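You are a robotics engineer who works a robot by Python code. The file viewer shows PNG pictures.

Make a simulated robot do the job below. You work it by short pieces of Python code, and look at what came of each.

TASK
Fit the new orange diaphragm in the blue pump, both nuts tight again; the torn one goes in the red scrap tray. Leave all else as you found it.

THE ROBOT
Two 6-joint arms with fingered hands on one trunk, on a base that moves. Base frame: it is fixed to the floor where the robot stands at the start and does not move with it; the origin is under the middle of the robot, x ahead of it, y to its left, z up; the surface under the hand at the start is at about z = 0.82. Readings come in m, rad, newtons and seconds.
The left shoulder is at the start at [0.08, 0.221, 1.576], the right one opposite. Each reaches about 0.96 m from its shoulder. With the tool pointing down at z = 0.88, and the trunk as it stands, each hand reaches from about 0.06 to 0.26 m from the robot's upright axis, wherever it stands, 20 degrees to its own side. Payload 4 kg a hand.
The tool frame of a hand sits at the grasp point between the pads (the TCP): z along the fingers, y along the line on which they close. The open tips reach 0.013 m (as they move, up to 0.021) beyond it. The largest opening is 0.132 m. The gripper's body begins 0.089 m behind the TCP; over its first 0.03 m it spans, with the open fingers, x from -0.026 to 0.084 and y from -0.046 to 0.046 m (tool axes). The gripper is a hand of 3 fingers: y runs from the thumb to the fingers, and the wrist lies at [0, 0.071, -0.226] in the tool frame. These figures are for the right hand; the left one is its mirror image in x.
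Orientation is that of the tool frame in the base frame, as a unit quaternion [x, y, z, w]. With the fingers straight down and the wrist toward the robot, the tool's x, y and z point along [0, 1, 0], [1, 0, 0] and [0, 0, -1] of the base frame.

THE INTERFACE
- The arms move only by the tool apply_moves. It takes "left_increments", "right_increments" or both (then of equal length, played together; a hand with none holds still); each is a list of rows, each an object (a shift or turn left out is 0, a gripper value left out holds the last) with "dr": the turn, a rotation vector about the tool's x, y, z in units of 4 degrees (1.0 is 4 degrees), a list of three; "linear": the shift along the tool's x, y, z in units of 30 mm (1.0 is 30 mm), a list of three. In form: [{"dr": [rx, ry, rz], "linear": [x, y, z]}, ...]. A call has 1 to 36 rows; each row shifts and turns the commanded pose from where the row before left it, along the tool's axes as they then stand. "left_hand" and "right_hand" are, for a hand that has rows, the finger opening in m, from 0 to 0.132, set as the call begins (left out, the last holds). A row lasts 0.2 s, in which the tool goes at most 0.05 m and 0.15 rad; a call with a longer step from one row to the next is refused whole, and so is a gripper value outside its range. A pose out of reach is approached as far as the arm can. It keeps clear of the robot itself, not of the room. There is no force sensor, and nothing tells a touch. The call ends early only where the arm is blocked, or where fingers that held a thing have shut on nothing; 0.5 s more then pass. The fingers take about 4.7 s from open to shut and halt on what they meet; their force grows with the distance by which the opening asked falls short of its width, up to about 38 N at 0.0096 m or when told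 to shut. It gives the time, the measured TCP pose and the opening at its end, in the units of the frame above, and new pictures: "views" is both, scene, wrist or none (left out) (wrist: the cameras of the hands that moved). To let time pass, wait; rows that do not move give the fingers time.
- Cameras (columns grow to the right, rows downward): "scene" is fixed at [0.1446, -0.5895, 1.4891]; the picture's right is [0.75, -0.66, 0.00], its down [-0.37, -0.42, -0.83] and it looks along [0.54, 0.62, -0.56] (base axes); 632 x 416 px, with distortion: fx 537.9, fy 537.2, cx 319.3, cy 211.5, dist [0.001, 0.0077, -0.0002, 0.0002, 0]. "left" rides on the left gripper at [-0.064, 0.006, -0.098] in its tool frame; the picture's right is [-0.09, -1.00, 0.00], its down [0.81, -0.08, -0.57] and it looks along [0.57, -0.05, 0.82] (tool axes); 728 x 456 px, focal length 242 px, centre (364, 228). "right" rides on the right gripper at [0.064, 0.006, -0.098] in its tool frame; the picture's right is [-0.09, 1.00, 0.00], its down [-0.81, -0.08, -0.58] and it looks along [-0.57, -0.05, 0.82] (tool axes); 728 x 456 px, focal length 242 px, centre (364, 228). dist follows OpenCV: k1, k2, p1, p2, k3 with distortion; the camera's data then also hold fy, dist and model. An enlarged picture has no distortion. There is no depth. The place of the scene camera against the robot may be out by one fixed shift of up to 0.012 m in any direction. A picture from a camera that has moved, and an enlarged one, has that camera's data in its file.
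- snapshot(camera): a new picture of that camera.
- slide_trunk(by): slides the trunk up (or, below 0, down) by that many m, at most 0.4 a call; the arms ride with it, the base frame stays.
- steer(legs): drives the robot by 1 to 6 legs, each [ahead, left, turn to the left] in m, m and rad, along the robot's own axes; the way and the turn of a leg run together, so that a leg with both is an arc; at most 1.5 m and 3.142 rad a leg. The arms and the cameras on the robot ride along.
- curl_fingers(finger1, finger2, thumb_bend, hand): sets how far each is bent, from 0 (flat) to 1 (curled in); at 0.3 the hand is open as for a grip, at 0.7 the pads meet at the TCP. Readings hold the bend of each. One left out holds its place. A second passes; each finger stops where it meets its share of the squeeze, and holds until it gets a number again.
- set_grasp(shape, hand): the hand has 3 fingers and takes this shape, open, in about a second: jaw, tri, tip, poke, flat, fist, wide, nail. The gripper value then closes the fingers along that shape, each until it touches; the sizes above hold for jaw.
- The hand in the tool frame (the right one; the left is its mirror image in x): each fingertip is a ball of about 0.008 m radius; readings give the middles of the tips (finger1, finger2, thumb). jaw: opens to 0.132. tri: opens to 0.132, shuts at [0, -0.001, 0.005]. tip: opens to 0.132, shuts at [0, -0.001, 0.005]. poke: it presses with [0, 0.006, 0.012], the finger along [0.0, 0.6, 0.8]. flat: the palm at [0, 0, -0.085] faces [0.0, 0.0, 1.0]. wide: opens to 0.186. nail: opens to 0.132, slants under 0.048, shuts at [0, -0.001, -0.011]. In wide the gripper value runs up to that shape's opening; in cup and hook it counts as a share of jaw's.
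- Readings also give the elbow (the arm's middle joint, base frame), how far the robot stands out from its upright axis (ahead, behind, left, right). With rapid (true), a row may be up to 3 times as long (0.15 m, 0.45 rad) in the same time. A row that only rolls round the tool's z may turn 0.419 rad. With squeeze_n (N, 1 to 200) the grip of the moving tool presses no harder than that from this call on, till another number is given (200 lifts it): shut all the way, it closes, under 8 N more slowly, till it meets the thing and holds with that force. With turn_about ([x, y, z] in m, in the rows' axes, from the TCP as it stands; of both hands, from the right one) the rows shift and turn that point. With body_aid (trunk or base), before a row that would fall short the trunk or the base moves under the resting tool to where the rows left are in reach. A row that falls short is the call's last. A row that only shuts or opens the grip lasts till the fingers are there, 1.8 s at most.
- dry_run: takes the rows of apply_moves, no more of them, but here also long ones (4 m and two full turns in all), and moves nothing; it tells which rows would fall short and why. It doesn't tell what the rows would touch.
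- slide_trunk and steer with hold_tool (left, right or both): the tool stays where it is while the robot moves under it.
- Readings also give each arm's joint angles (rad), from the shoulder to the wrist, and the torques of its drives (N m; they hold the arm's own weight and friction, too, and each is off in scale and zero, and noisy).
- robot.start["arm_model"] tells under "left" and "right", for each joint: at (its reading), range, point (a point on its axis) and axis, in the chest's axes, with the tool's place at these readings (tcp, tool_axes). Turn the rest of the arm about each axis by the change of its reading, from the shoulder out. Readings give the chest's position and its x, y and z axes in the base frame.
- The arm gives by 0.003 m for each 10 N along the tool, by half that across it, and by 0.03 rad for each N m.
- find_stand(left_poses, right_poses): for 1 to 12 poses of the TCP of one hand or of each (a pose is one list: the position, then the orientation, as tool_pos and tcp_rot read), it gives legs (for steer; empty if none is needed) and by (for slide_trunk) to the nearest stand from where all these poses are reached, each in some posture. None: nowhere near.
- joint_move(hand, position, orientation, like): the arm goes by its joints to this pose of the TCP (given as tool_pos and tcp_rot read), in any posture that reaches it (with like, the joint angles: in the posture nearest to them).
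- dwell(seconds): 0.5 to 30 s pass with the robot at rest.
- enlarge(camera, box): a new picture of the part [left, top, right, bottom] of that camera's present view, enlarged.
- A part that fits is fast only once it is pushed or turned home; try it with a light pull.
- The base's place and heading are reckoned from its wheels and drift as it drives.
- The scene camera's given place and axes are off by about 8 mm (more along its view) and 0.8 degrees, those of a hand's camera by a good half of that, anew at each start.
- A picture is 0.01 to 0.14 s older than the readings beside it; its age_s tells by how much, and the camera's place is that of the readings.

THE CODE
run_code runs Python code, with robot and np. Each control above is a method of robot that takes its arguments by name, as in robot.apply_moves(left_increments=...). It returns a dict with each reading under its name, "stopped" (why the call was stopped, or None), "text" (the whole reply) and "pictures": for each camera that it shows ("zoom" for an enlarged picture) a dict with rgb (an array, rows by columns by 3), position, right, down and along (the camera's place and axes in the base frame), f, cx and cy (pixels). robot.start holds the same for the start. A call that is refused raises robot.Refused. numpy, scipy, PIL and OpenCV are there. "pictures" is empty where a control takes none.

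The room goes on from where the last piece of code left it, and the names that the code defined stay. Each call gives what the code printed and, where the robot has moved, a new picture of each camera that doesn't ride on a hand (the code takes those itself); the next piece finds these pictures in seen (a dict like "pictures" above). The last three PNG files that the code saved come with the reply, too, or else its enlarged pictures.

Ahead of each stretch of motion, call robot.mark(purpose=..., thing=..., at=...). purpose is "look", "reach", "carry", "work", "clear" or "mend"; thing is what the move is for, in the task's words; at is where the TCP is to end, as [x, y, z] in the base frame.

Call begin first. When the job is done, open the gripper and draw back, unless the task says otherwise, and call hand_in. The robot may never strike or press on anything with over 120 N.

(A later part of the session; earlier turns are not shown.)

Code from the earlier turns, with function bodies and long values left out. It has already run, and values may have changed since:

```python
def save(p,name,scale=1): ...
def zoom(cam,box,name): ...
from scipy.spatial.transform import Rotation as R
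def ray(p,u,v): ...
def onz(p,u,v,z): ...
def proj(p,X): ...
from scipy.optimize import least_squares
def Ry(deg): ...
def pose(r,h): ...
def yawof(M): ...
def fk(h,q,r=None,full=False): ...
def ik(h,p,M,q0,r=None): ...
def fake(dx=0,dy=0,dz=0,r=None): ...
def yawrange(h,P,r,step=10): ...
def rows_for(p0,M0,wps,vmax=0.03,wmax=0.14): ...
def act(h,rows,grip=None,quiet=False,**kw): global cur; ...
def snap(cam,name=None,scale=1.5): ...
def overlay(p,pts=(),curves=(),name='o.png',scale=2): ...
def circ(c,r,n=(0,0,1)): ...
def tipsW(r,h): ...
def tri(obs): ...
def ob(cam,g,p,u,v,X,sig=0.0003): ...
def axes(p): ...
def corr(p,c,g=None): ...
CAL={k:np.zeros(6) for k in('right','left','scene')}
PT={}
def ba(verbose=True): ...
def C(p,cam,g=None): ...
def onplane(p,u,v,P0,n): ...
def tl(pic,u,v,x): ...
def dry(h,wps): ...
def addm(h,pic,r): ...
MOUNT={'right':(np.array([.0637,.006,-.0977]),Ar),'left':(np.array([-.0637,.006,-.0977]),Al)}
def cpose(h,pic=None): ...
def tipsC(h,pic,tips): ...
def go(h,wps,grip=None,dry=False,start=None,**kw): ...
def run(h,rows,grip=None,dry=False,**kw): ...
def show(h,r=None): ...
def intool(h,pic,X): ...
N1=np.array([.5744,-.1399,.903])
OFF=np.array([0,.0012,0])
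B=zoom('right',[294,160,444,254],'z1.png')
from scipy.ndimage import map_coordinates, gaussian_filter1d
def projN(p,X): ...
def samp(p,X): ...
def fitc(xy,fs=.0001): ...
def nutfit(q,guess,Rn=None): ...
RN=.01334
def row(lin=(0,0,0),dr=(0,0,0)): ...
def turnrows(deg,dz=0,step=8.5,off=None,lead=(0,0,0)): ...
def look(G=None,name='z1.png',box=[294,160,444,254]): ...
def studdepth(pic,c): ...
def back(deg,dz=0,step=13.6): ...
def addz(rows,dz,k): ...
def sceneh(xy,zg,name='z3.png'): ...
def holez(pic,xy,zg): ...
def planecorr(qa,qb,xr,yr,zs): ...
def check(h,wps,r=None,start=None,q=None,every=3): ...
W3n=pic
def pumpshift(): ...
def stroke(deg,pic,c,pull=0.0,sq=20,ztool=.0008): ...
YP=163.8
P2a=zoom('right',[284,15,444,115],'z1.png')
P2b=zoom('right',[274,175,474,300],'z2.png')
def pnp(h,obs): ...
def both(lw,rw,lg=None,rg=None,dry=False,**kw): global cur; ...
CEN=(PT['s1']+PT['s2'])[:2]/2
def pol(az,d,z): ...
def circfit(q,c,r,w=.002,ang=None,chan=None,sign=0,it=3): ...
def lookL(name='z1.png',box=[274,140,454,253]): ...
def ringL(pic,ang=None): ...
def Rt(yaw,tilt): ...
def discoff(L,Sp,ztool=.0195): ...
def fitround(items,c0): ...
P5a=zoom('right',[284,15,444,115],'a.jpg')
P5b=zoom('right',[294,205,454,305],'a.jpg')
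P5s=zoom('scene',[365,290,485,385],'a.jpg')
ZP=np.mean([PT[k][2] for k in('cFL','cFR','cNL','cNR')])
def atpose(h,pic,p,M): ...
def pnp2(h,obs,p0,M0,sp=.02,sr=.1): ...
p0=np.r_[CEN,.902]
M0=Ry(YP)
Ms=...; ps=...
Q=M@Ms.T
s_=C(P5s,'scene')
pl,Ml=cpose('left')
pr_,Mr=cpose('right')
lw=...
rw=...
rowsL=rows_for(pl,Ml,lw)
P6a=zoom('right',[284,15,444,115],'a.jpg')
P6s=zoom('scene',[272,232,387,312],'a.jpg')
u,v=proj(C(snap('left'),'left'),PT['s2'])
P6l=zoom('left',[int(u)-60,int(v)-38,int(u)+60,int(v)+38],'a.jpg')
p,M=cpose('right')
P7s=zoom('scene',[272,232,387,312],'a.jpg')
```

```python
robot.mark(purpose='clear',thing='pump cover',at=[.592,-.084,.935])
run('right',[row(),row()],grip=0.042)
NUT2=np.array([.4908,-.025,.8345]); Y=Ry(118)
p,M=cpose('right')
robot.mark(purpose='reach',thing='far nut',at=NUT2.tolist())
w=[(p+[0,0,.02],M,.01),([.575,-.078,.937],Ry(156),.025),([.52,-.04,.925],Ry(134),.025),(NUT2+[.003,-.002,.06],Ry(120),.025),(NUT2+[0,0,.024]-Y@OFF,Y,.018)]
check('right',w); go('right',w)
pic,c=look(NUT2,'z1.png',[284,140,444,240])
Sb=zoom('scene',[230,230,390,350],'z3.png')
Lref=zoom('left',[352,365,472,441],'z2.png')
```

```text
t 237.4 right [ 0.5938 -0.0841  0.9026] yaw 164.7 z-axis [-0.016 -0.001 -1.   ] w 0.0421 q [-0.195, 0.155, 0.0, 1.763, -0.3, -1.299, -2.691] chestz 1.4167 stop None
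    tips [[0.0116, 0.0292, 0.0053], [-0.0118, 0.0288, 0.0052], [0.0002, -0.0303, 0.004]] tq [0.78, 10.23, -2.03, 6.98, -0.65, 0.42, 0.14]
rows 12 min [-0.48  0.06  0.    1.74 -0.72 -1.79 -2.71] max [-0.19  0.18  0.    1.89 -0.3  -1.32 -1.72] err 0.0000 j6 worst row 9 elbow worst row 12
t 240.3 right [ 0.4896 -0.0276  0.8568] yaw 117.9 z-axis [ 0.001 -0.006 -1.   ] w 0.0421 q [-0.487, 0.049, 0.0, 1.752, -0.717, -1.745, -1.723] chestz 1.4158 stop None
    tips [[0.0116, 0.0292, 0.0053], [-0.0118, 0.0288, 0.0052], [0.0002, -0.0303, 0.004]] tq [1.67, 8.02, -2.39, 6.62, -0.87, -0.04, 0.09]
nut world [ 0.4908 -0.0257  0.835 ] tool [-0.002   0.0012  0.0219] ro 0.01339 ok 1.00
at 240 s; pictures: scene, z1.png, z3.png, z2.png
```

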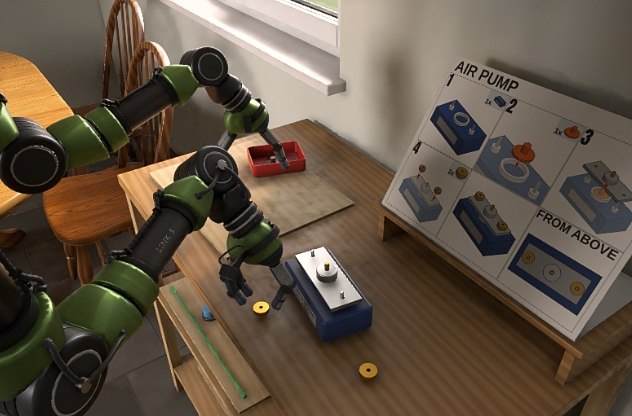

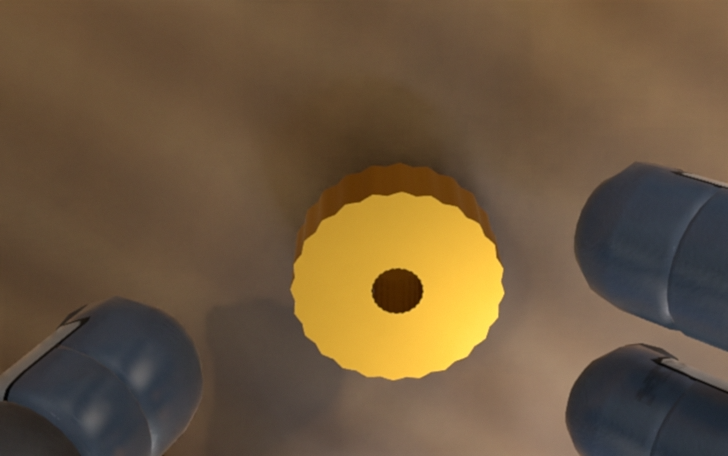

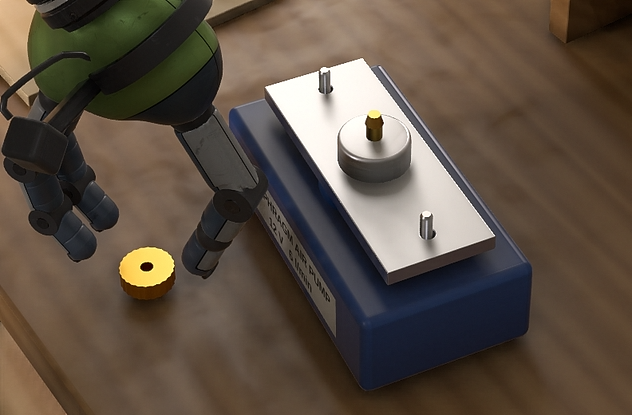

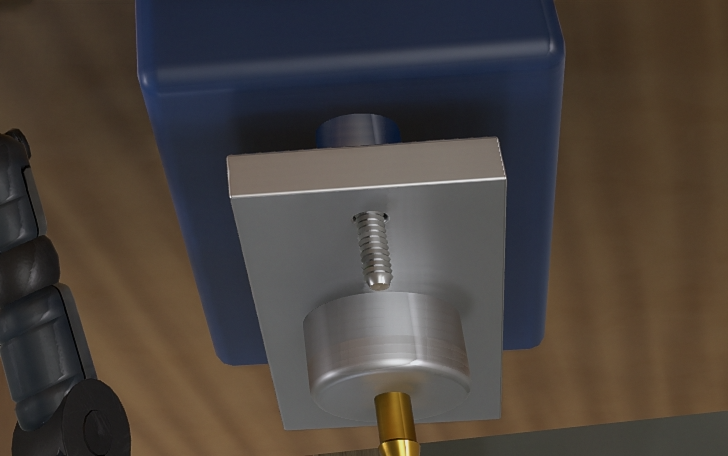

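```python
t=intool('right',pic,c); d=t-OFF-[0,0,.0008]
run('right',[row([d[0]/2,d[1]/2,.007])]*2+[row([0,0,(d[2]-.014)/2])]*2,grip=0.032)
pic,c=look(NUT2,'z2.png')
t=intool('right',pic,c); lead=t-OFF-[0,0,.0003]; print(lead); assert np.linalg.norm(lead)<.004
run('right',[row(lead),row(),row(),row()],grip=0.0,squeeze_n=15)
pic,c=look(NUT2,'z1.png')
Sb=zoom('scene',[210,270,315,339],'z3.png')
```

```text
t 241.5 right [ 0.489  -0.0253  0.8361] yaw 117.9 z-axis [ 0.001 -0.005 -1.   ] w 0.0329 q [-0.49, 0.047, 0.0, 1.696, -0.712, -1.703, -1.681] chestz 1.4158 stop None
    tips [[0.0125, 0.0239, 0.0052], [-0.0122, 0.0241, 0.0048], [0.0005, -0.0252, 0.0044]] tq [1.12, 8.26, -2.14, 7.36, -0.76, 0.02, 0.18]
nut world [ 0.4905 -0.0253  0.8345] tool [-0.0013 -0.0006  0.0016] ro 0.01334 ok 1.00
[-0.0013 -0.0018  0.0013]
t 242.9 right [ 0.492  -0.027   0.8355] yaw 117.9 z-axis [-0.001 -0.005 -1.   ] w 0.0205 q [-0.485, 0.051, 0.0, 1.686, -0.71, -1.695, -1.681] chestz 1.4158 stop None
    tips [[0.0127, 0.0164, 0.0049], [-0.0117, 0.0171, 0.0052], [0.0005, -0.0166, 0.0027]] tq [0.66, 8.09, -1.98, 7.76, -1.01, -0.01, 0.12]
nut world [ 0.491  -0.0257  0.8362] tool [ 0.0003  0.0016 -0.0007] ro 0.01357 ok 0.68
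at 243 s; pictures: scene, z2.png, z1.png, z3.png
```

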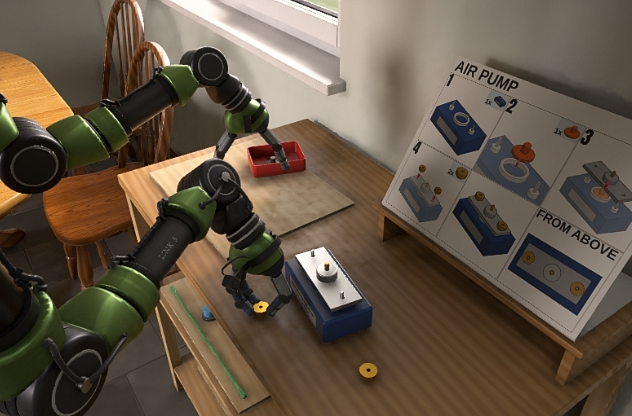

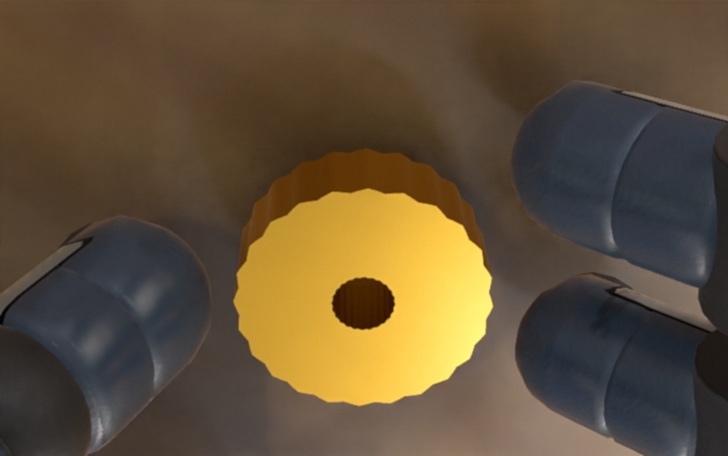

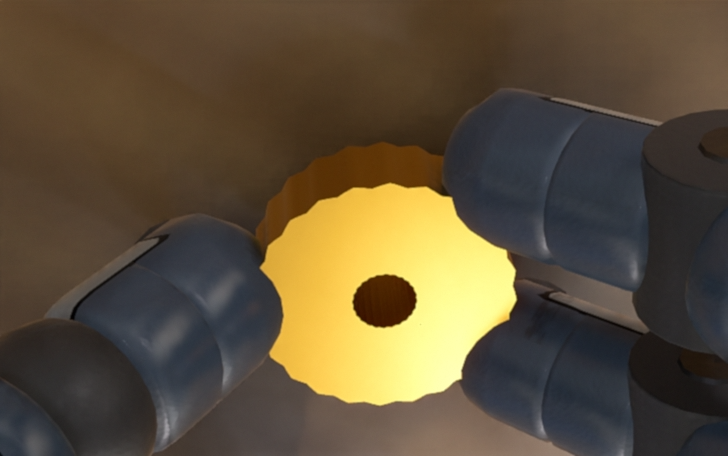

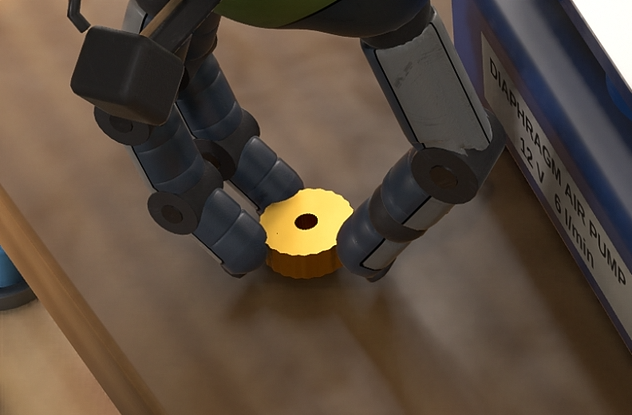

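```python
robot.mark(purpose='carry',thing='far nut',at=[.608,-.028,.906])
cur=robot.slide_trunk(by=.12,hold_tool='left'); show('right'); show('left')
Y=Ry(182); T=np.r_[PT['s2'][:2]+[.001,-.0003],.9185]-Y@OFF
w=[([.585,-.028,.942],Ry(172),.02),(T+[0,0,.008],Y,.015),(T,Y,.004)]
check('right',w); go('right',w)
pic,c=look(None,'z1.png')
def lz(X,name,hw=45):
    u,v=proj(C(snap('left'),'left'),X); u=int(u);v=int(min(v,456-hw*.63))
    pp=zoom('left',[u-hw,v-int(hw*.626),u+hw,v+int(hw*.626)],'a.jpg'); save(pp,name,1.5); return pp
Ll=lz(PT['s2']+[0,0,.004],'z2.png')
Sb=zoom('scene',[262,215,367,284],'a.jpg'); save(Sb,'z3.png',2)
```

```text
t 245.6 right [ 0.4923 -0.0262  0.955 ] yaw 118.0 z-axis [ 0.    -0.005 -1.   ] w 0.0203 q [-0.485, 0.052, 0.0, 1.684, -0.71, -1.695, -1.679] chestz 1.5363 stop None
    tips [[0.0127, 0.0164, 0.0049], [-0.0117, 0.0171, 0.0052], [0.0005, -0.0166, 0.0027]] tq [1.87, 8.38, -2.19, 7.29, -0.94, -0.13, 0.21]
t 245.6 left [0.6774 0.257  0.9148] yaw 149.8 z-axis [-0.005 -0.    -1.   ] w 0.1313 q [0.0, 0.374, 0.0, 1.138, 0.417, -0.93, 2.457] chestz 1.5363 stop None
    tips [[-0.012, 0.0743, 0.0046], [0.0122, 0.0736, 0.0044], [0.0, -0.0757, 0.004]] tq [0.46, 18.2, -1.02, 9.18, 0.05, 0.33, 0.03]
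rows 11 min [-0.47  0.06  0.    1.39 -0.69 -1.59 -2.85] max [-0.27  0.19  0.    1.66 -0.19 -0.91 -1.79] err 0.0000 j6 worst row 1 elbow worst row 11
t 248.2 right [ 0.609  -0.0278  0.9188] yaw -178.1 z-axis [ 0.003 -0.    -1.   ] w 0.0203 q [-0.271, 0.183, 0.0, 1.419, -0.194, -0.92, -2.841] chestz 1.5363 stop None
    tips [[0.0127, 0.0164, 0.0049], [-0.0117, 0.0171, 0.0052], [0.0005, -0.0166, 0.0027]] tq [1.21, 11.05, -1.82, 7.36, -0.65, 0.55, 0.15]
nut world [ 0.6076 -0.0281  0.9192] tool [ 0.0003  0.0014 -0.0005] ro 0.01353 ok 0.71
at 248 s; pictures: scene, z1.png, z2.png, z3.png
```

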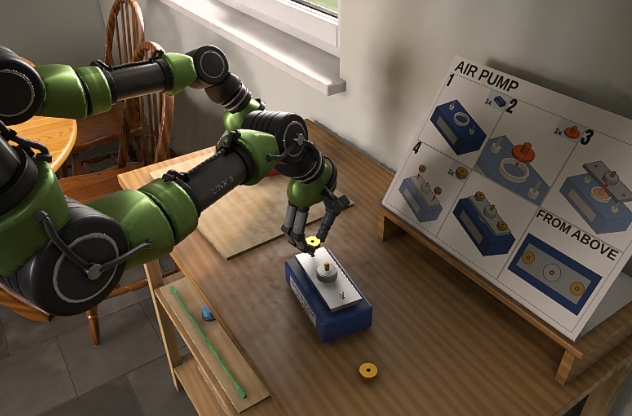

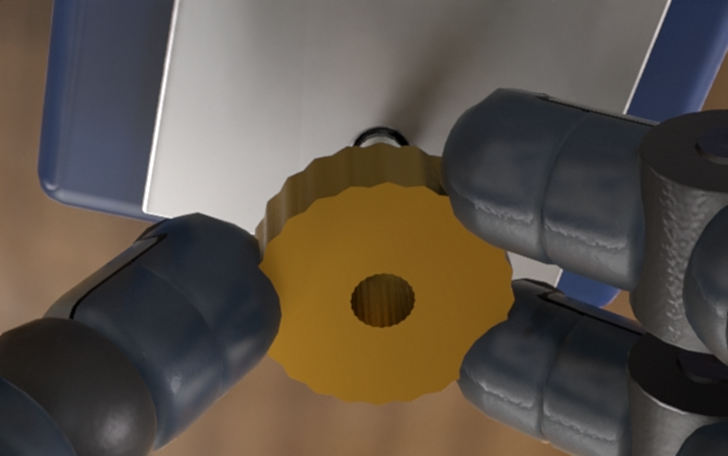

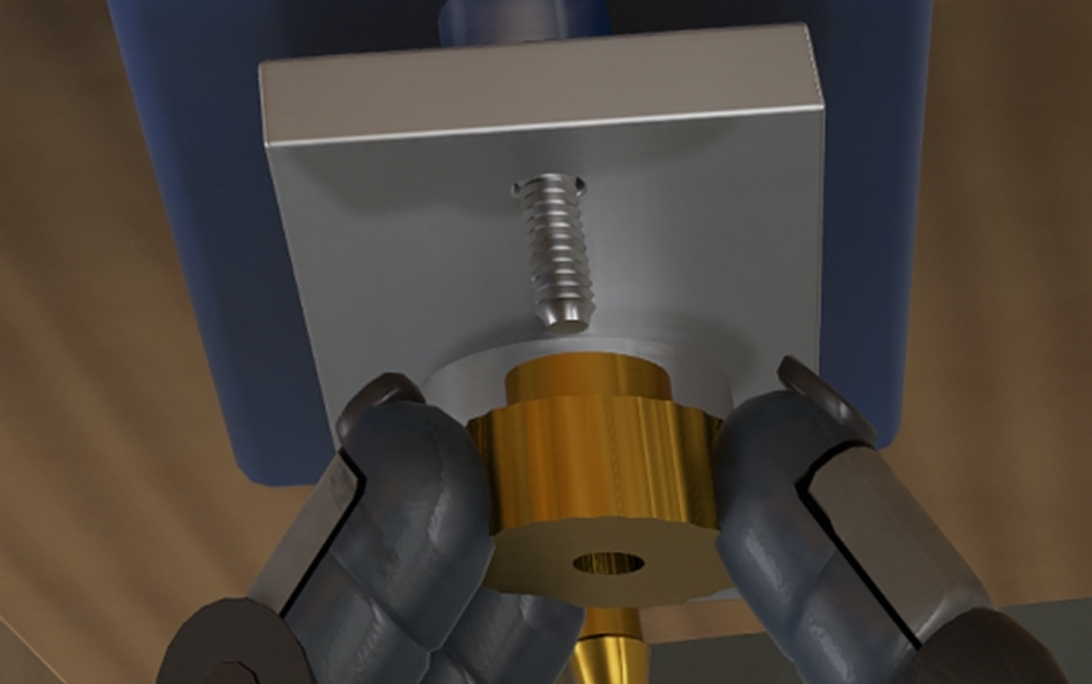

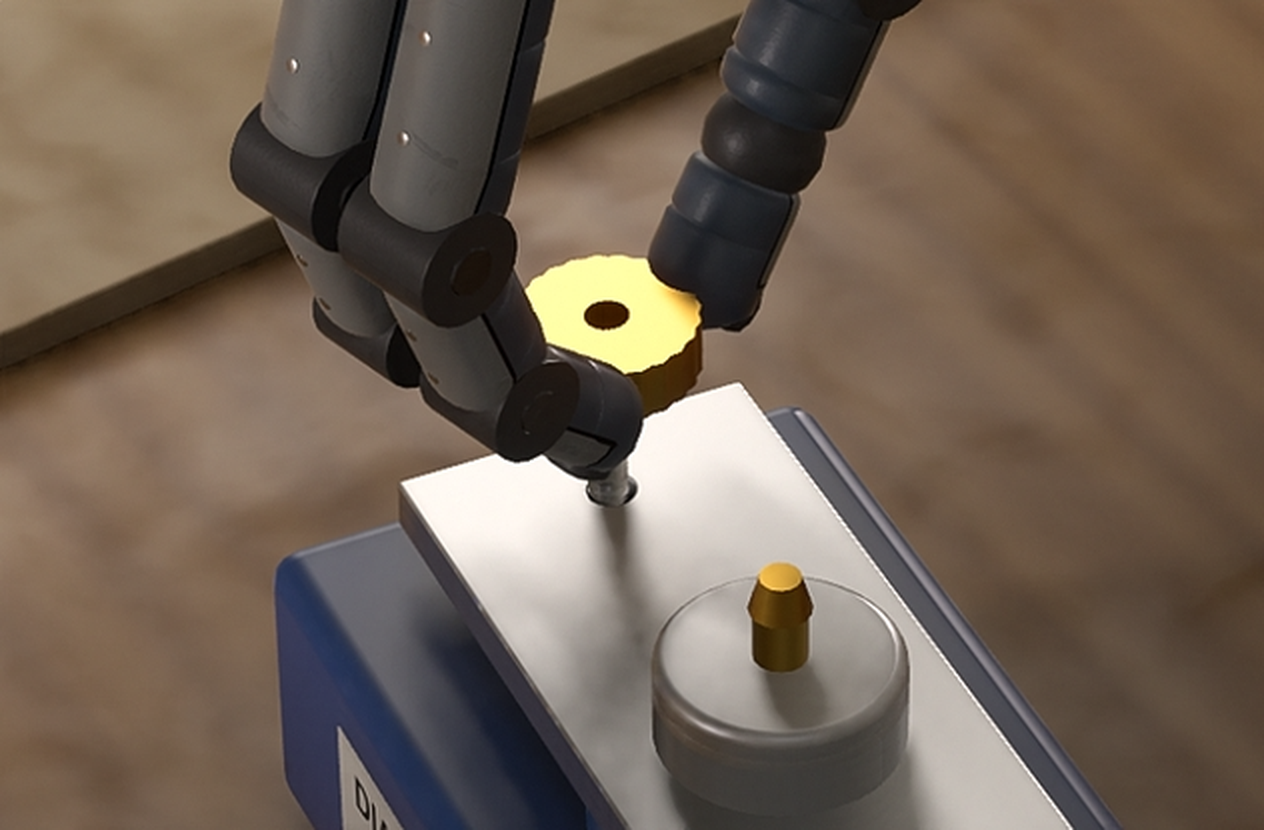

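```python
def align(q,X,u,v):
    q=dict(q); o,d=ray(q,u,v); Xp=o+d*((X-o)@d); q['position']=q['position']+(X-Xp); return q
ql=align(C(Ll,'left'),PT['s2'],568/1.5,326/1.5); print('stud foot proj',proj(ql,PT['h2'])*1.5)
s_=C(Sb,'scene')
top,e=tri([(ql,608/1.5,563/1.5),(s_,606.5/2,314.5/2)]); print('top',top-PT['s2'],e)
# collar bottom centre: lateral from left camera
o,d=ray(ql,587/1.5,378/1.5); bot=o+d*((top-o)[:2]@d[:2])/(d[:2]@d[:2]); print('bottom',bot-PT['s2'])
print('right cam',c-PT['s2'])
qr=C(pic,'right'); print('plate hole near edge',onz(qr,381,126,ZP)-PT['h2'],'cFL',onz(qr,144,212,ZP)-PT['cFL'])
```

```text
stud foot proj [548.7135 187.9201]
top [0.0011 0.0009 0.0191] [0.0001, 0.0001]
bottom [0.0014 0.0008 0.0047]
right cam [0.0014 0.     0.0194]
plate hole near edge [ 0.0004 -0.0048  0.    ] cFL [-0.     -0.0008 -0.0001]
at 248 s; pictures: none, as the robot has not moved
```

```python
p,M=cpose('right')
run('right',[row(M.T@[-.0014,-.0008,-.001]),row(M.T@[0,0,-.0015]),row(M.T@[0,0,-.002])])
pic,c=look(None,'z1.png')
Ll=lz(PT['s2']+[0,0,.004],'z2.png')
Sb=zoom('scene',[262,215,367,284],'a.jpg'); save(Sb,'z3.png',2)
```

```text
t 249.2 right [ 0.6073 -0.0294  0.9144] yaw -178.1 z-axis [ 0.004  0.    -1.   ] w 0.0203 q [-0.269, 0.176, 0.0, 1.414, -0.195, -0.908, -2.838] chestz 1.5363 stop None
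    tips [[0.0127, 0.0164, 0.0049], [-0.0117, 0.0171, 0.0052], [0.0005, -0.0166, 0.0027]] tq [1.59, 10.79, -1.54, 6.81, -0.54, 0.6, 0.17]
nut world [ 0.6059 -0.0298  0.915 ] tool [ 0.0003  0.0014 -0.0005] ro 0.01354 ok 0.71
at 249 s; pictures: scene, z1.png, z2.png, z3.png
```

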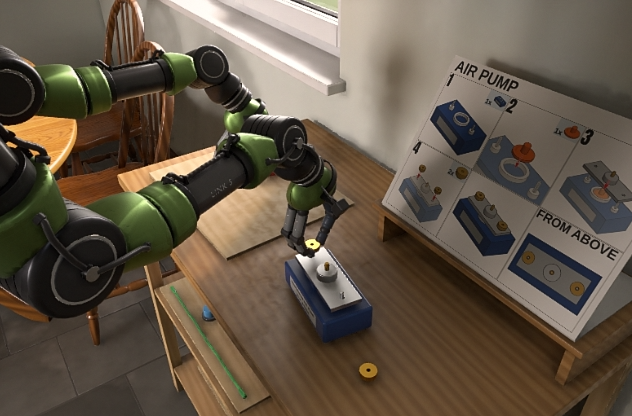

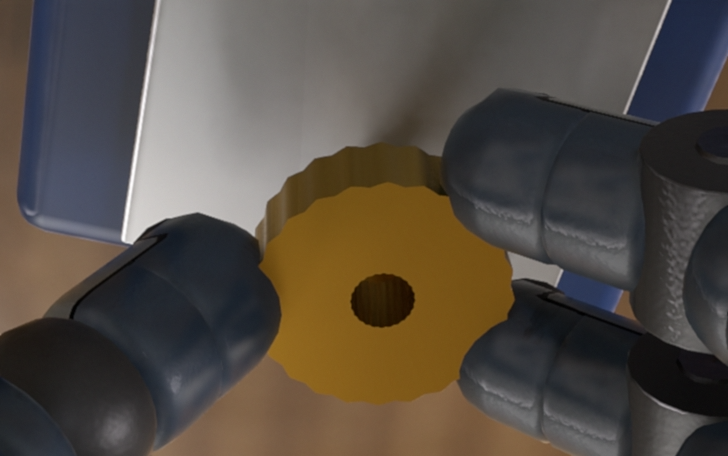

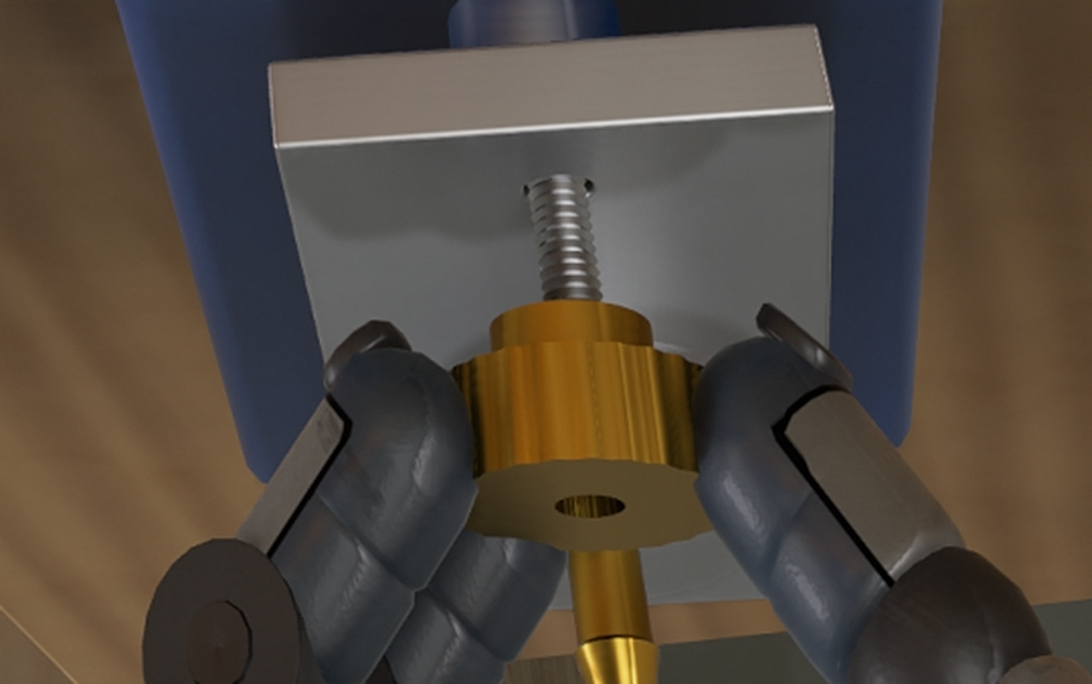

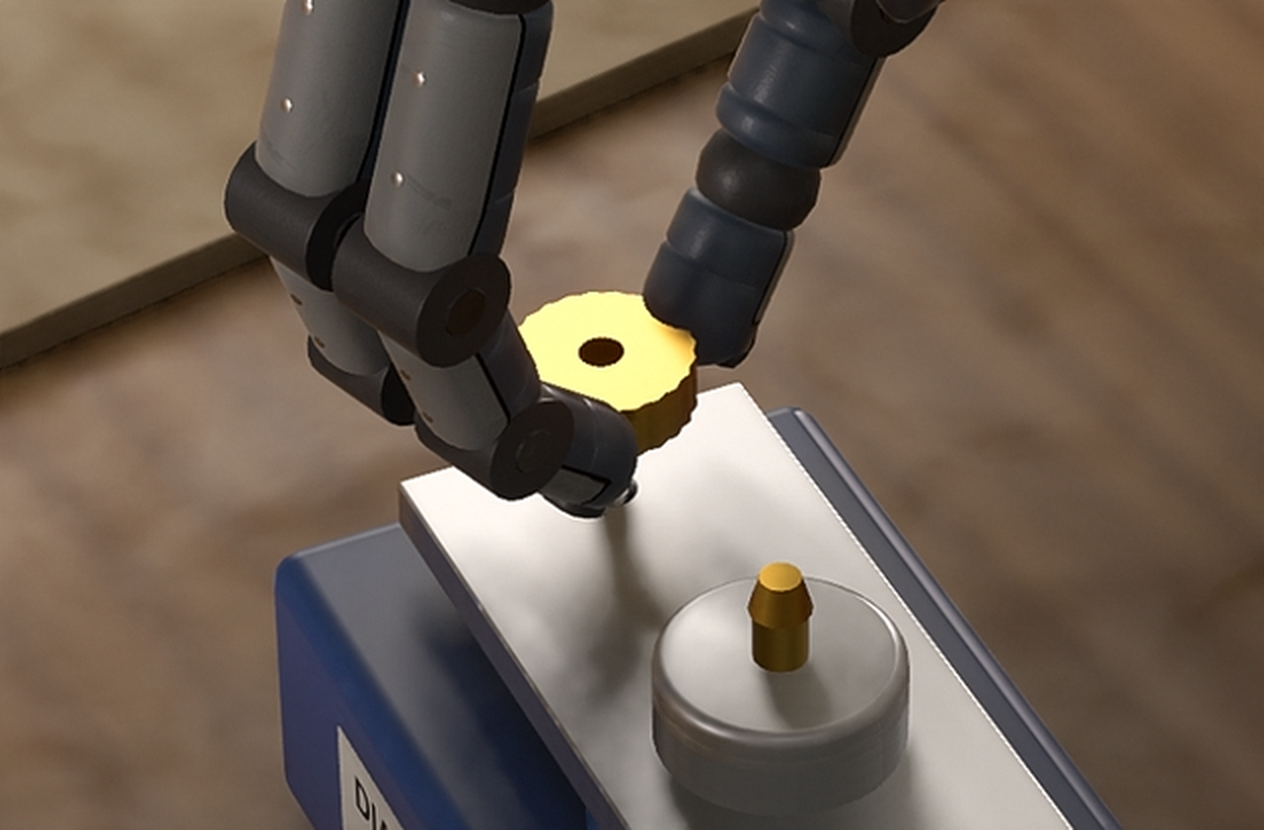

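```python
ql=align(C(Ll,'left'),PT['s2'],578/1.5,327.5/1.5); s_=C(Sb,'scene')
top,e=tri([(ql,590/1.5,506/1.5),(s_,601/2,351.5/2)]); print('top',top-PT['s2'],e)
o,d=ray(ql,570.5/1.5,326/1.5); bot=o+d*((top-o)[:2]@d[:2])/(d[:2]@d[:2]); print('bottom',bot-PT['s2'])
cor=-(bot-PT['s2'])[:2]*.6; assert np.linalg.norm(cor)<.0012
p,M=cpose('right'); dz=top[2]-.9050
run('right',[row(M.T@np.r_[cor,-.0005])]+[row(M.T@[0,0,-(dz-.0005)/5])]*5)
pic,c=look(None,'z1.png'); print(studdepth(pic,c))
Ll=lz(PT['s2']+[0,0,.004],'z2.png')
Sb=zoom('scene',[262,215,367,284],'z3.png')
```

```text
top [-0.0011 -0.0003  0.0141] [0.0002, 0.0002]
bottom [-0.0008 -0.0004 -0.0003]
t 250.7 right [ 0.6082 -0.0289  0.9059] yaw -178.2 z-axis [ 0.003  0.    -1.   ] w 0.0206 q [-0.267, 0.183, 0.0, 1.381, -0.197, -0.881, -2.833] chestz 1.5363 stop None
    tips [[0.0119, 0.0153, 0.0056], [-0.0117, 0.0171, 0.0052], [-0.0002, -0.0177, 0.0031]] tq [2.0, 11.61, -1.38, 7.12, -0.91, 0.52, 0.07]
nut world [ 0.6072 -0.0285  0.9062] tool [-0.0004  0.001  -0.0003] ro 0.01352 ok 0.75
(np.float64(0.0059), 0.9)
at 251 s; pictures: scene, z1.png, z2.png, z3.png
```

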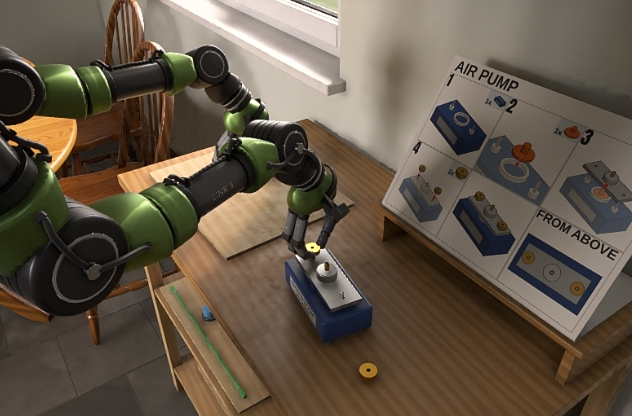

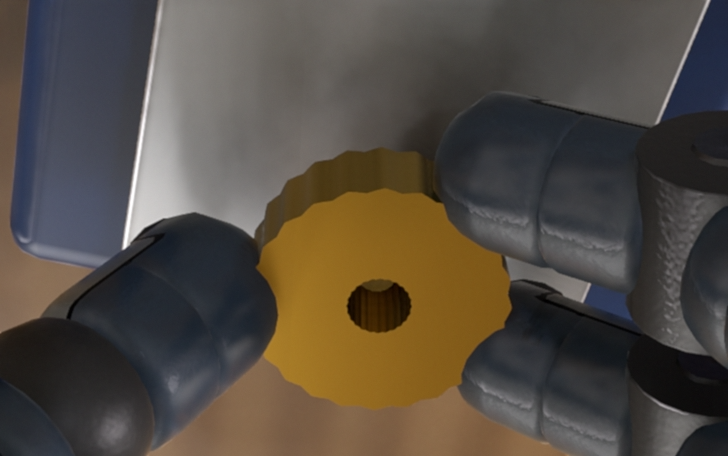

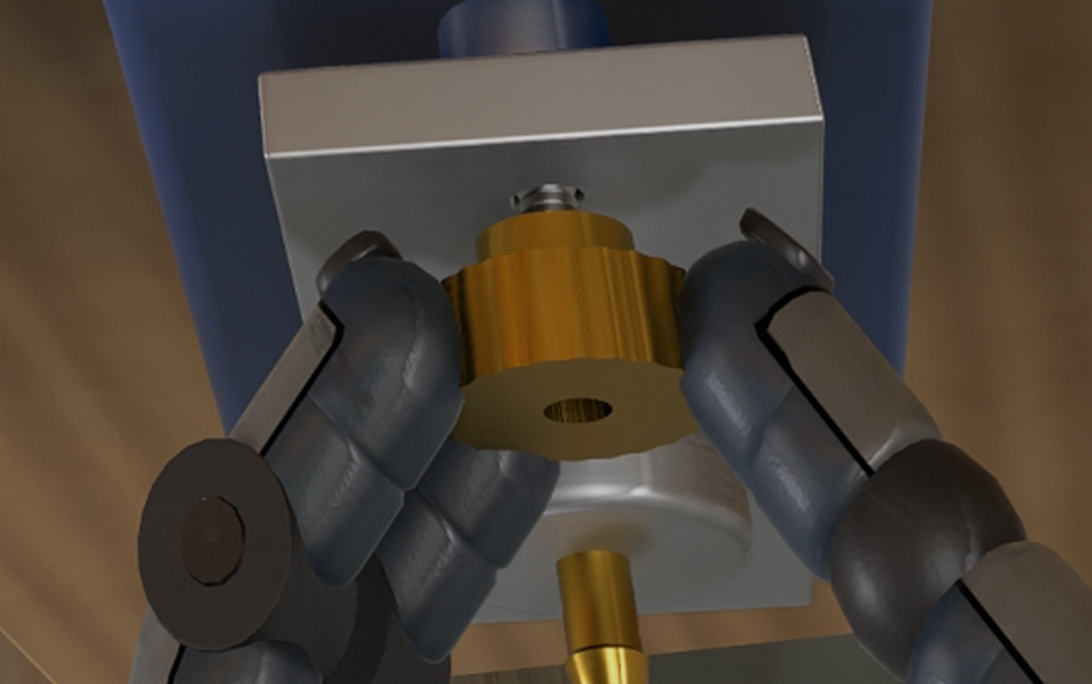

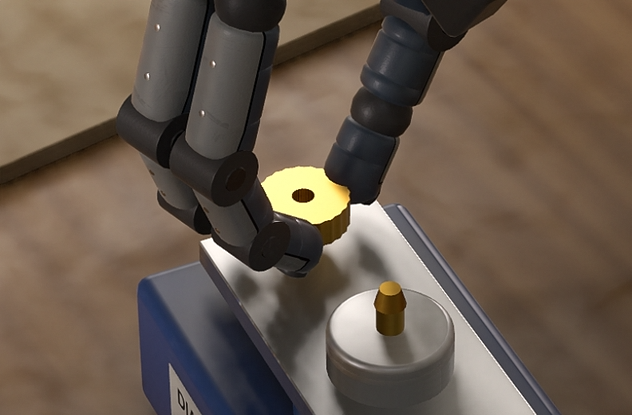

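```python
robot.mark(purpose='work',thing='far nut (screw tight)',at=[0.608,-0.028,0.902])
rows=turnrows(-334,-.0009,lead=[0,0,.0008])
run('right',rows[:4],squeeze_n=20,quiet=True); run('right',rows[4:])
pic,c=look(None,'z1.png'); print(studdepth(pic,c),pumpshift())
Ll=lz(PT['s2']+[0,0,.004],'z2.png')
```

```text
t 259.9 right [ 0.6086 -0.0287  0.9056] yaw -152.0 z-axis [ 0.003  0.002 -1.   ] w 0.0216 q [-0.195, 0.188, 0.0, 1.368, 0.243, -0.89, 2.761] chestz 1.5368 stop None
    tips [[0.012, 0.0149, 0.004], [-0.0114, 0.0158, 0.0037], [-0.0005, -0.0181, 0.0037]] tq [1.09, 12.4, -1.95, 7.92, -0.48, 0.8, 0.02]
nut world [ 0.6078 -0.0283  0.9061] tool [-0.0008  0.0006 -0.0005] ro 0.01354 ok 0.74
(np.float64(0.00502), 1.9) [(0, 0, 0.93), (0, 0, 1.0)]
at 260 s; pictures: scene, z1.png, z2.png
```

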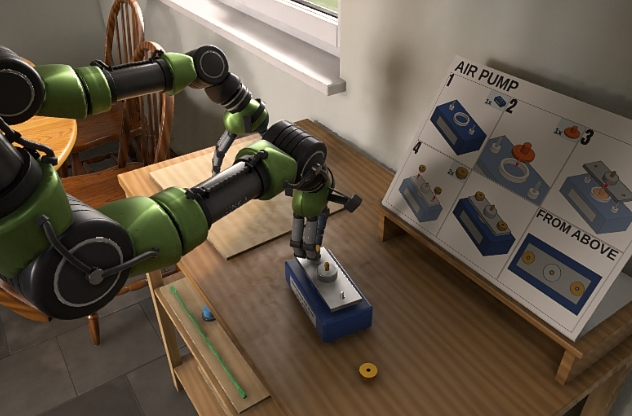

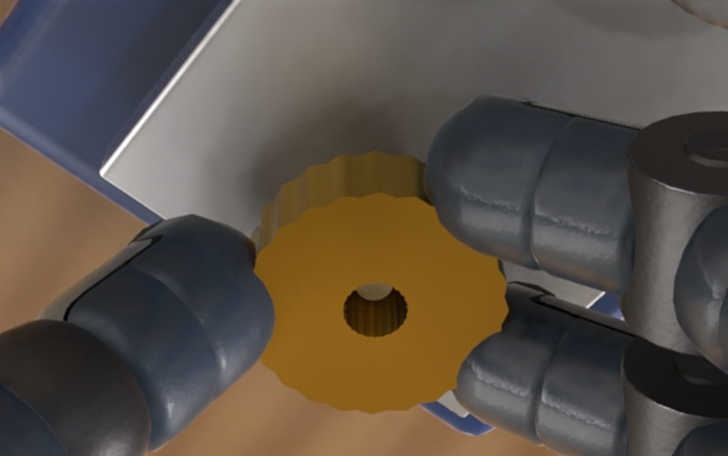

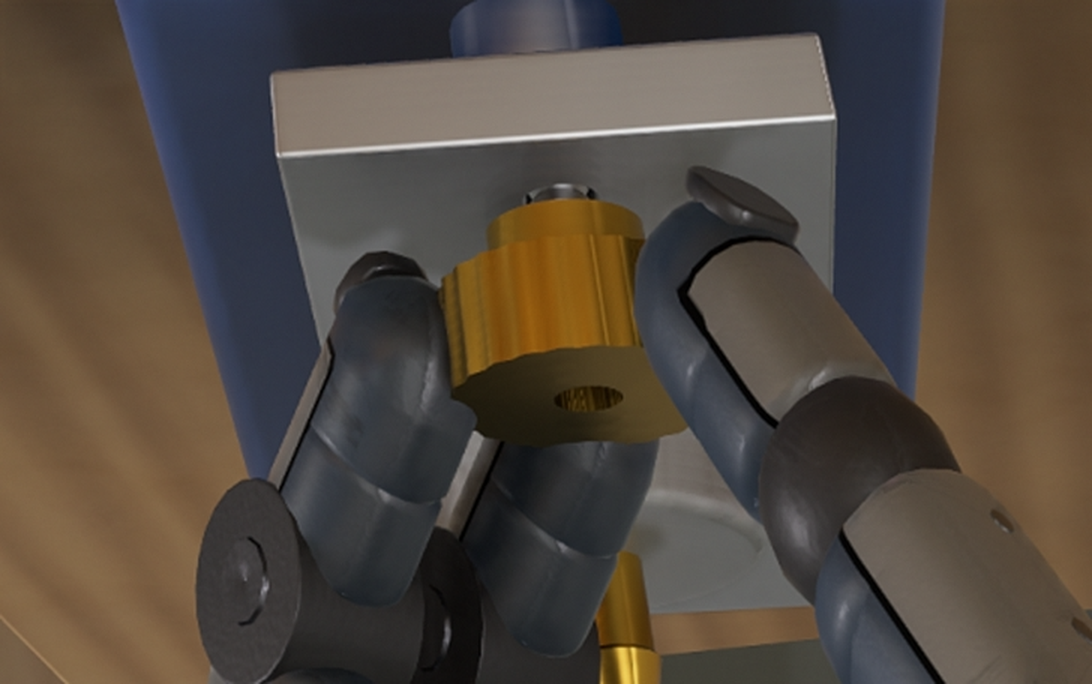

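```python
for i in range(3):
    run('right',back(334,dz=.0008 if i==0 else 0),grip=0.031)
    pic,c=look(name='z2.png'); print(studdepth(pic,c))
    stroke(-334,pic,c,ztool=.001)
    pic,c=look(name='z1.png'); sd=studdepth(pic,c); print('==',sd,pumpshift())
    assert abs(sd[0]-(.00502-.0009*(i+1)))<.0004
Ll=lz(PT['s2']+[0,0,.0],'z3.png')
```

```text
t 267.3 right [ 0.6084 -0.028   0.9058] yaw -178.0 z-axis [ 0.002  0.002 -1.   ] w 0.0317 q [-0.269, 0.183, 0.0, 1.377, -0.194, -0.88, -2.836] chestz 1.5361 stop None
    tips [[0.0122, 0.0236, 0.0051], [-0.0125, 0.0226, 0.0048], [0.0, -0.0242, 0.0044]] tq [0.99, 10.65, -1.95, 7.44, -0.67, 0.4, 0.2]
nut world [ 0.6074 -0.0281  0.9059] tool [ 0.0001  0.001  -0.0001] ro 0.01348 ok 1.00
(np.float64(0.005), 1.8)
lead [ 0.0001 -0.0002 -0.0011]
pump [(0, 0, 0.95), (0, 0, 1.0)]
t 277.5 right [ 0.6084 -0.0291  0.9043] yaw -152.0 z-axis [-0.005  0.002 -1.   ] w 0.0202 q [-0.195, 0.187, 0.0, 1.37, 0.241, -0.895, 2.765] chestz 1.536 stop None
    tips [[0.0127, 0.0143, 0.0048], [-0.012, 0.0154, 0.0046], [0.0001, -0.0187, 0.0024]] tq [1.27, 12.65, -2.17, 9.4, -0.01, 0.45, 0.41]
nut world [ 0.6075 -0.0283  0.9048] tool [-0.0012  0.0005 -0.0006] ro 0.01355 ok 0.76
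== (np.float64(0.00409), 2.1) [(0, 0, 0.93), (0, 0, 1.0)]
t 284.8 right [ 0.6072 -0.0296  0.9075] yaw -177.7 z-axis [-0.    -0.004 -1.   ] w 0.0319 q [-0.269, 0.182, 0.0, 1.382, -0.195, -0.885, -2.841] chestz 1.5358 stop None
    tips [[0.0124, 0.0235, 0.0049], [-0.0124, 0.0233, 0.0049], [0.0005, -0.0257, 0.0046]] tq [1.64, 11.63, -2.25, 7.36, -0.55, 0.32, 0.09]
nut world [ 0.6064 -0.0293  0.9058] tool [-0.0003  0.0008  0.0017] ro 0.01324 ok 1.00
(np.float64(0.0041), 2.2)
lead [-0.0003 -0.0004  0.0007]
pump [(0, 0, 0.94), (0, 0, 1.0)]
t 295.6 right [ 0.609  -0.028   0.9051] yaw -151.8 z-axis [ 0.004 -0.001 -1.   ] w 0.0202 q [-0.199, 0.187, 0.0, 1.374, 0.239, -0.89, 2.763] chestz 1.5354 stop None
    tips [[0.0124, 0.0151, 0.0044], [-0.0119, 0.0169, 0.0048], [0.0007, -0.0178, 0.0031]] tq [-0.43, 11.46, -1.5, 8.9, 0.22, 0.57, 0.38]
nut world [ 0.6075 -0.0277  0.9033] tool [-0.0009  0.0011  0.0018] ro 0.01324 ok 0.79
== (np.float64(0.00318), 2.8) [(0, 0, 0.92), (0, 0, 1.0)]
t 302.3 right [ 0.6078 -0.028   0.9052] yaw -178.1 z-axis [ 0.001 -0.002 -1.   ] w 0.0306 q [-0.271, 0.185, 0.0, 1.375, -0.202, -0.881, -2.829] chestz 1.5371 stop None
    tips [[0.0122, 0.0232, 0.0056], [-0.0122, 0.0238, 0.0059], [0.0, -0.0246, 0.0039]] tq [1.53, 10.64, -1.78, 7.57, -0.49, 0.46, 0.13]
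nut world [ 0.6062 -0.0284  0.9039] tool [0.0004 0.0016 0.0013] ro 0.01329 ok 1.00
(np.float64(0.00319), 2.2)
lead [0.0004 0.0004 0.0003]
pump [(0, 0, 0.95), (0, 0, 1.0)]
t 313.0 right [ 0.6071 -0.0305  0.9036] yaw -152.0 z-axis [ 0.002 -0.002 -1.   ] w 0.0179 q [-0.199, 0.187, 0.0, 1.372, 0.234, -0.888, 2.766] chestz 1.5363 stop None
    tips [[0.0123, 0.0146, 0.0054], [-0.0121, 0.0156, 0.0052], [-0.0004, -0.0185, 0.0041]] tq [1.99, 11.62, -2.15, 9.15, -0.33, 0.17, 0.14]
nut world [ 0.6063 -0.0302  0.902 ] tool [-0.0007  0.0006  0.0016] ro 0.01326 ok 0.73
== (np.float64(0.00232), 3.3) [(0, 0, 0.91), (0, 0, 1.0)]
at 313 s; pictures: scene, z2.png, z1.png, z3.png
```

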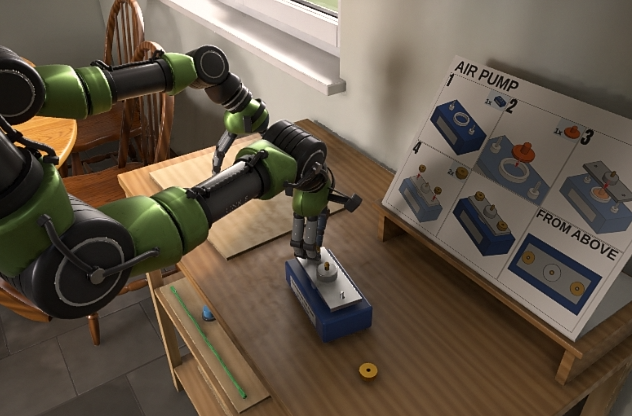

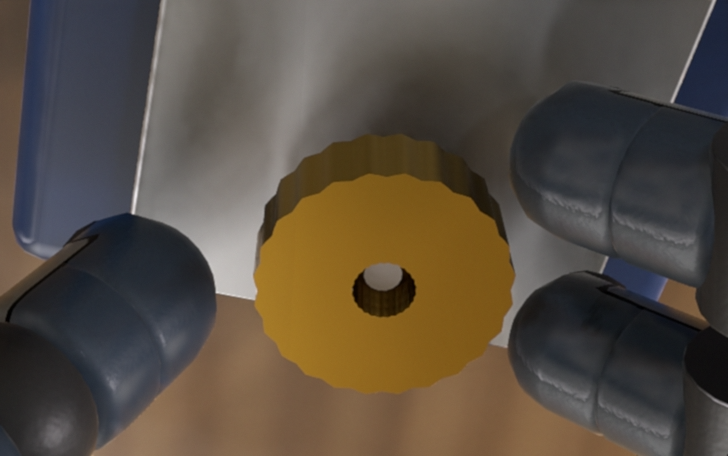

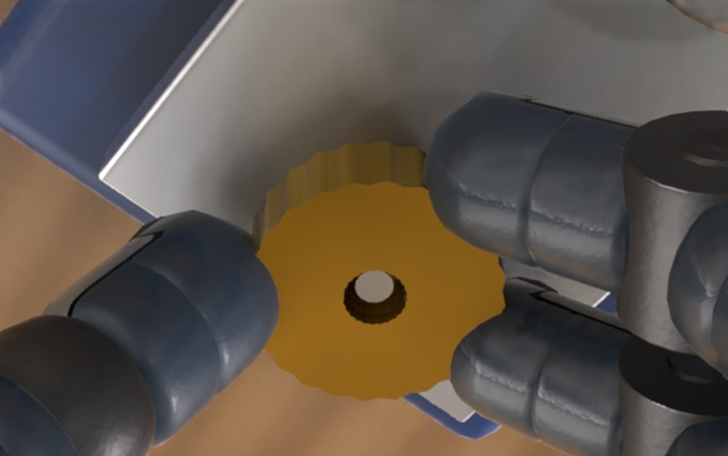

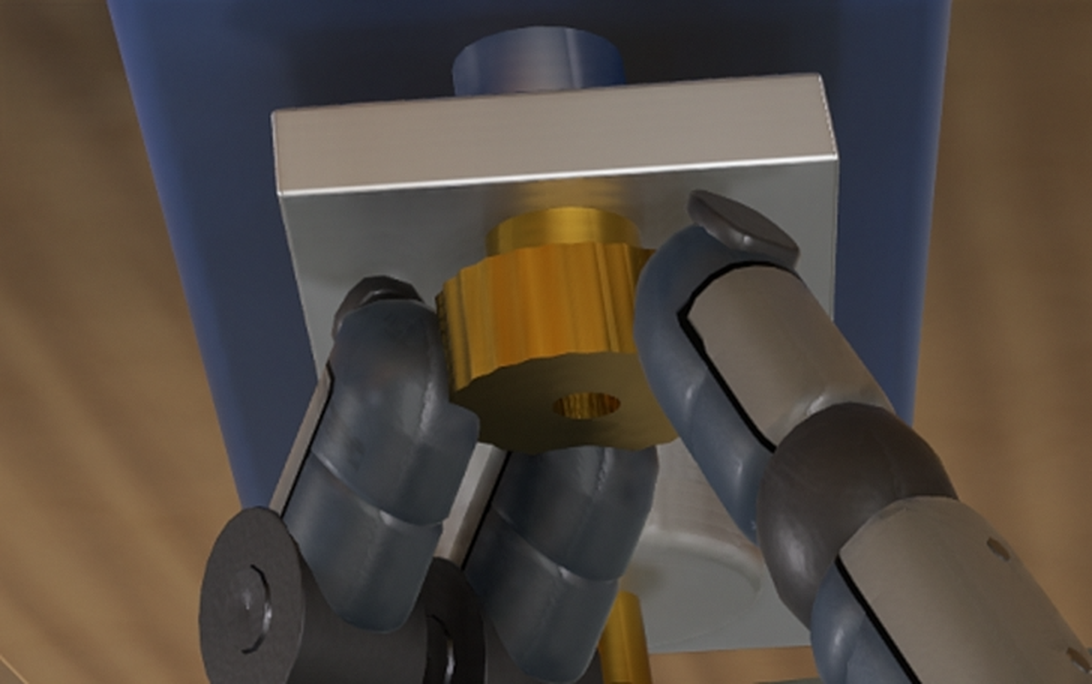

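```python
def phase(pic,c,N=24,full=False):
    q=C(pic,'right'); a=c-q['position']; a0=np.arctan2(a[1],a[0]); th=a0+np.radians(np.arange(-45,45,.25)); D=np.c_[np.cos(th),np.sin(th),0*th]
    rr=np.arange(.0125,.0143,.00001); I=samp(q,c+D[:,None]*rr[None,:,None]); gd=I[...,0]-I[...,2]
    e=rr[np.argmin(gaussian_filter1d(gd,6,axis=1,order=1),1)]; ok=abs(e-np.median(e))<.0004
    A=np.c_[np.cos(N*th),np.sin(N*th),np.ones_like(th),np.cos(th),np.sin(th)][ok]; x=np.linalg.lstsq(A,e[ok],rcond=None)[0]
    ph=np.degrees(np.arctan2(x[1],x[0]))/N; yaw=yawof(cpose('right',pic)[1]); per=360/N
    return round(float(ph%per),2),round(float((ph-yaw)%per),2),round(float(np.hypot(x[0],x[1])*1e3),3)
c0=nutfit(C(W3n,'right'),np.array([.6067,-.0273,.9021]),RN)[0]
print([(N,phase(W3n,c0,N)[2]) for N in (20,22,24,26,28)],'orig far',phase(W3n,c0),'orig near',phase(B,nutfit(C(B,'right'),N1,RN)[0]),'now',phase(pic,c))
run('right',back(334),grip=0.031)
pic,c=look(name='z2.png'); print(studdepth(pic,c),phase(pic,c))
stroke(-93,pic,c,ztool=.001,sq=25)
pic,c=look(name='z1.png'); print('==',studdepth(pic,c),phase(pic,c),pumpshift())
Ll=lz(PT['s2']+[0,0,.0],'z3.png')
```

```text
[(20, 0.013), (22, 0.127), (24, 0.183), (26, 0.109), (28, 0.008)] orig far (13.48, 0.45, 0.183) orig near (13.34, 1.28, 0.187) now (3.59, 5.63, 0.165)
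t 320.0 right [ 0.6078 -0.0288  0.9057] yaw -177.8 z-axis [-0.002 -0.002 -1.   ] w 0.0297 q [-0.269, 0.185, 0.0, 1.379, -0.194, -0.885, -2.841] chestz 1.537 stop None
    tips [[0.0119, 0.0233, 0.0055], [-0.0117, 0.0237, 0.0064], [0.0001, -0.0244, 0.0041]] tq [1.64, 11.31, -1.84, 7.88, -0.47, 0.45, 0.1]
nut world [ 0.6072 -0.0289  0.9024] tool [0.0001 0.0006 0.0033] ro 0.01304 ok 1.00
(np.float64(0.00233), 2.9) (3.6, 1.39, 0.187)
lead [ 0.0001 -0.0006  0.0023]
pump [(0, 0, 0.93), (0, 0, 1.0)]
t 324.2 right [ 0.6065 -0.0303  0.9026] yaw 89.0 z-axis [ 0.006 -0.001 -1.   ] w 0.0196 q [-0.363, 0.468, 0.0, 0.955, -0.648, -1.688, -1.178] chestz 1.537 stop None
    tips [[0.0123, 0.0139, 0.0045], [-0.0122, 0.0167, 0.0048], [0.0003, -0.0171, 0.0036]] tq [1.71, 18.64, -2.25, 7.66, -0.93, 0.4, 0.47]
nut world [ 0.6074 -0.0287  0.9024] tool [-0.0009  0.0017  0.0002] ro 0.01345 ok 0.72
== (np.float64(0.00211), 3.8) (3.53, 4.55, 0.176) [(0, 0, 0.92), (0, 0, 1.0)]
at 324 s; pictures: scene, z2.png, z1.png, z3.png
```

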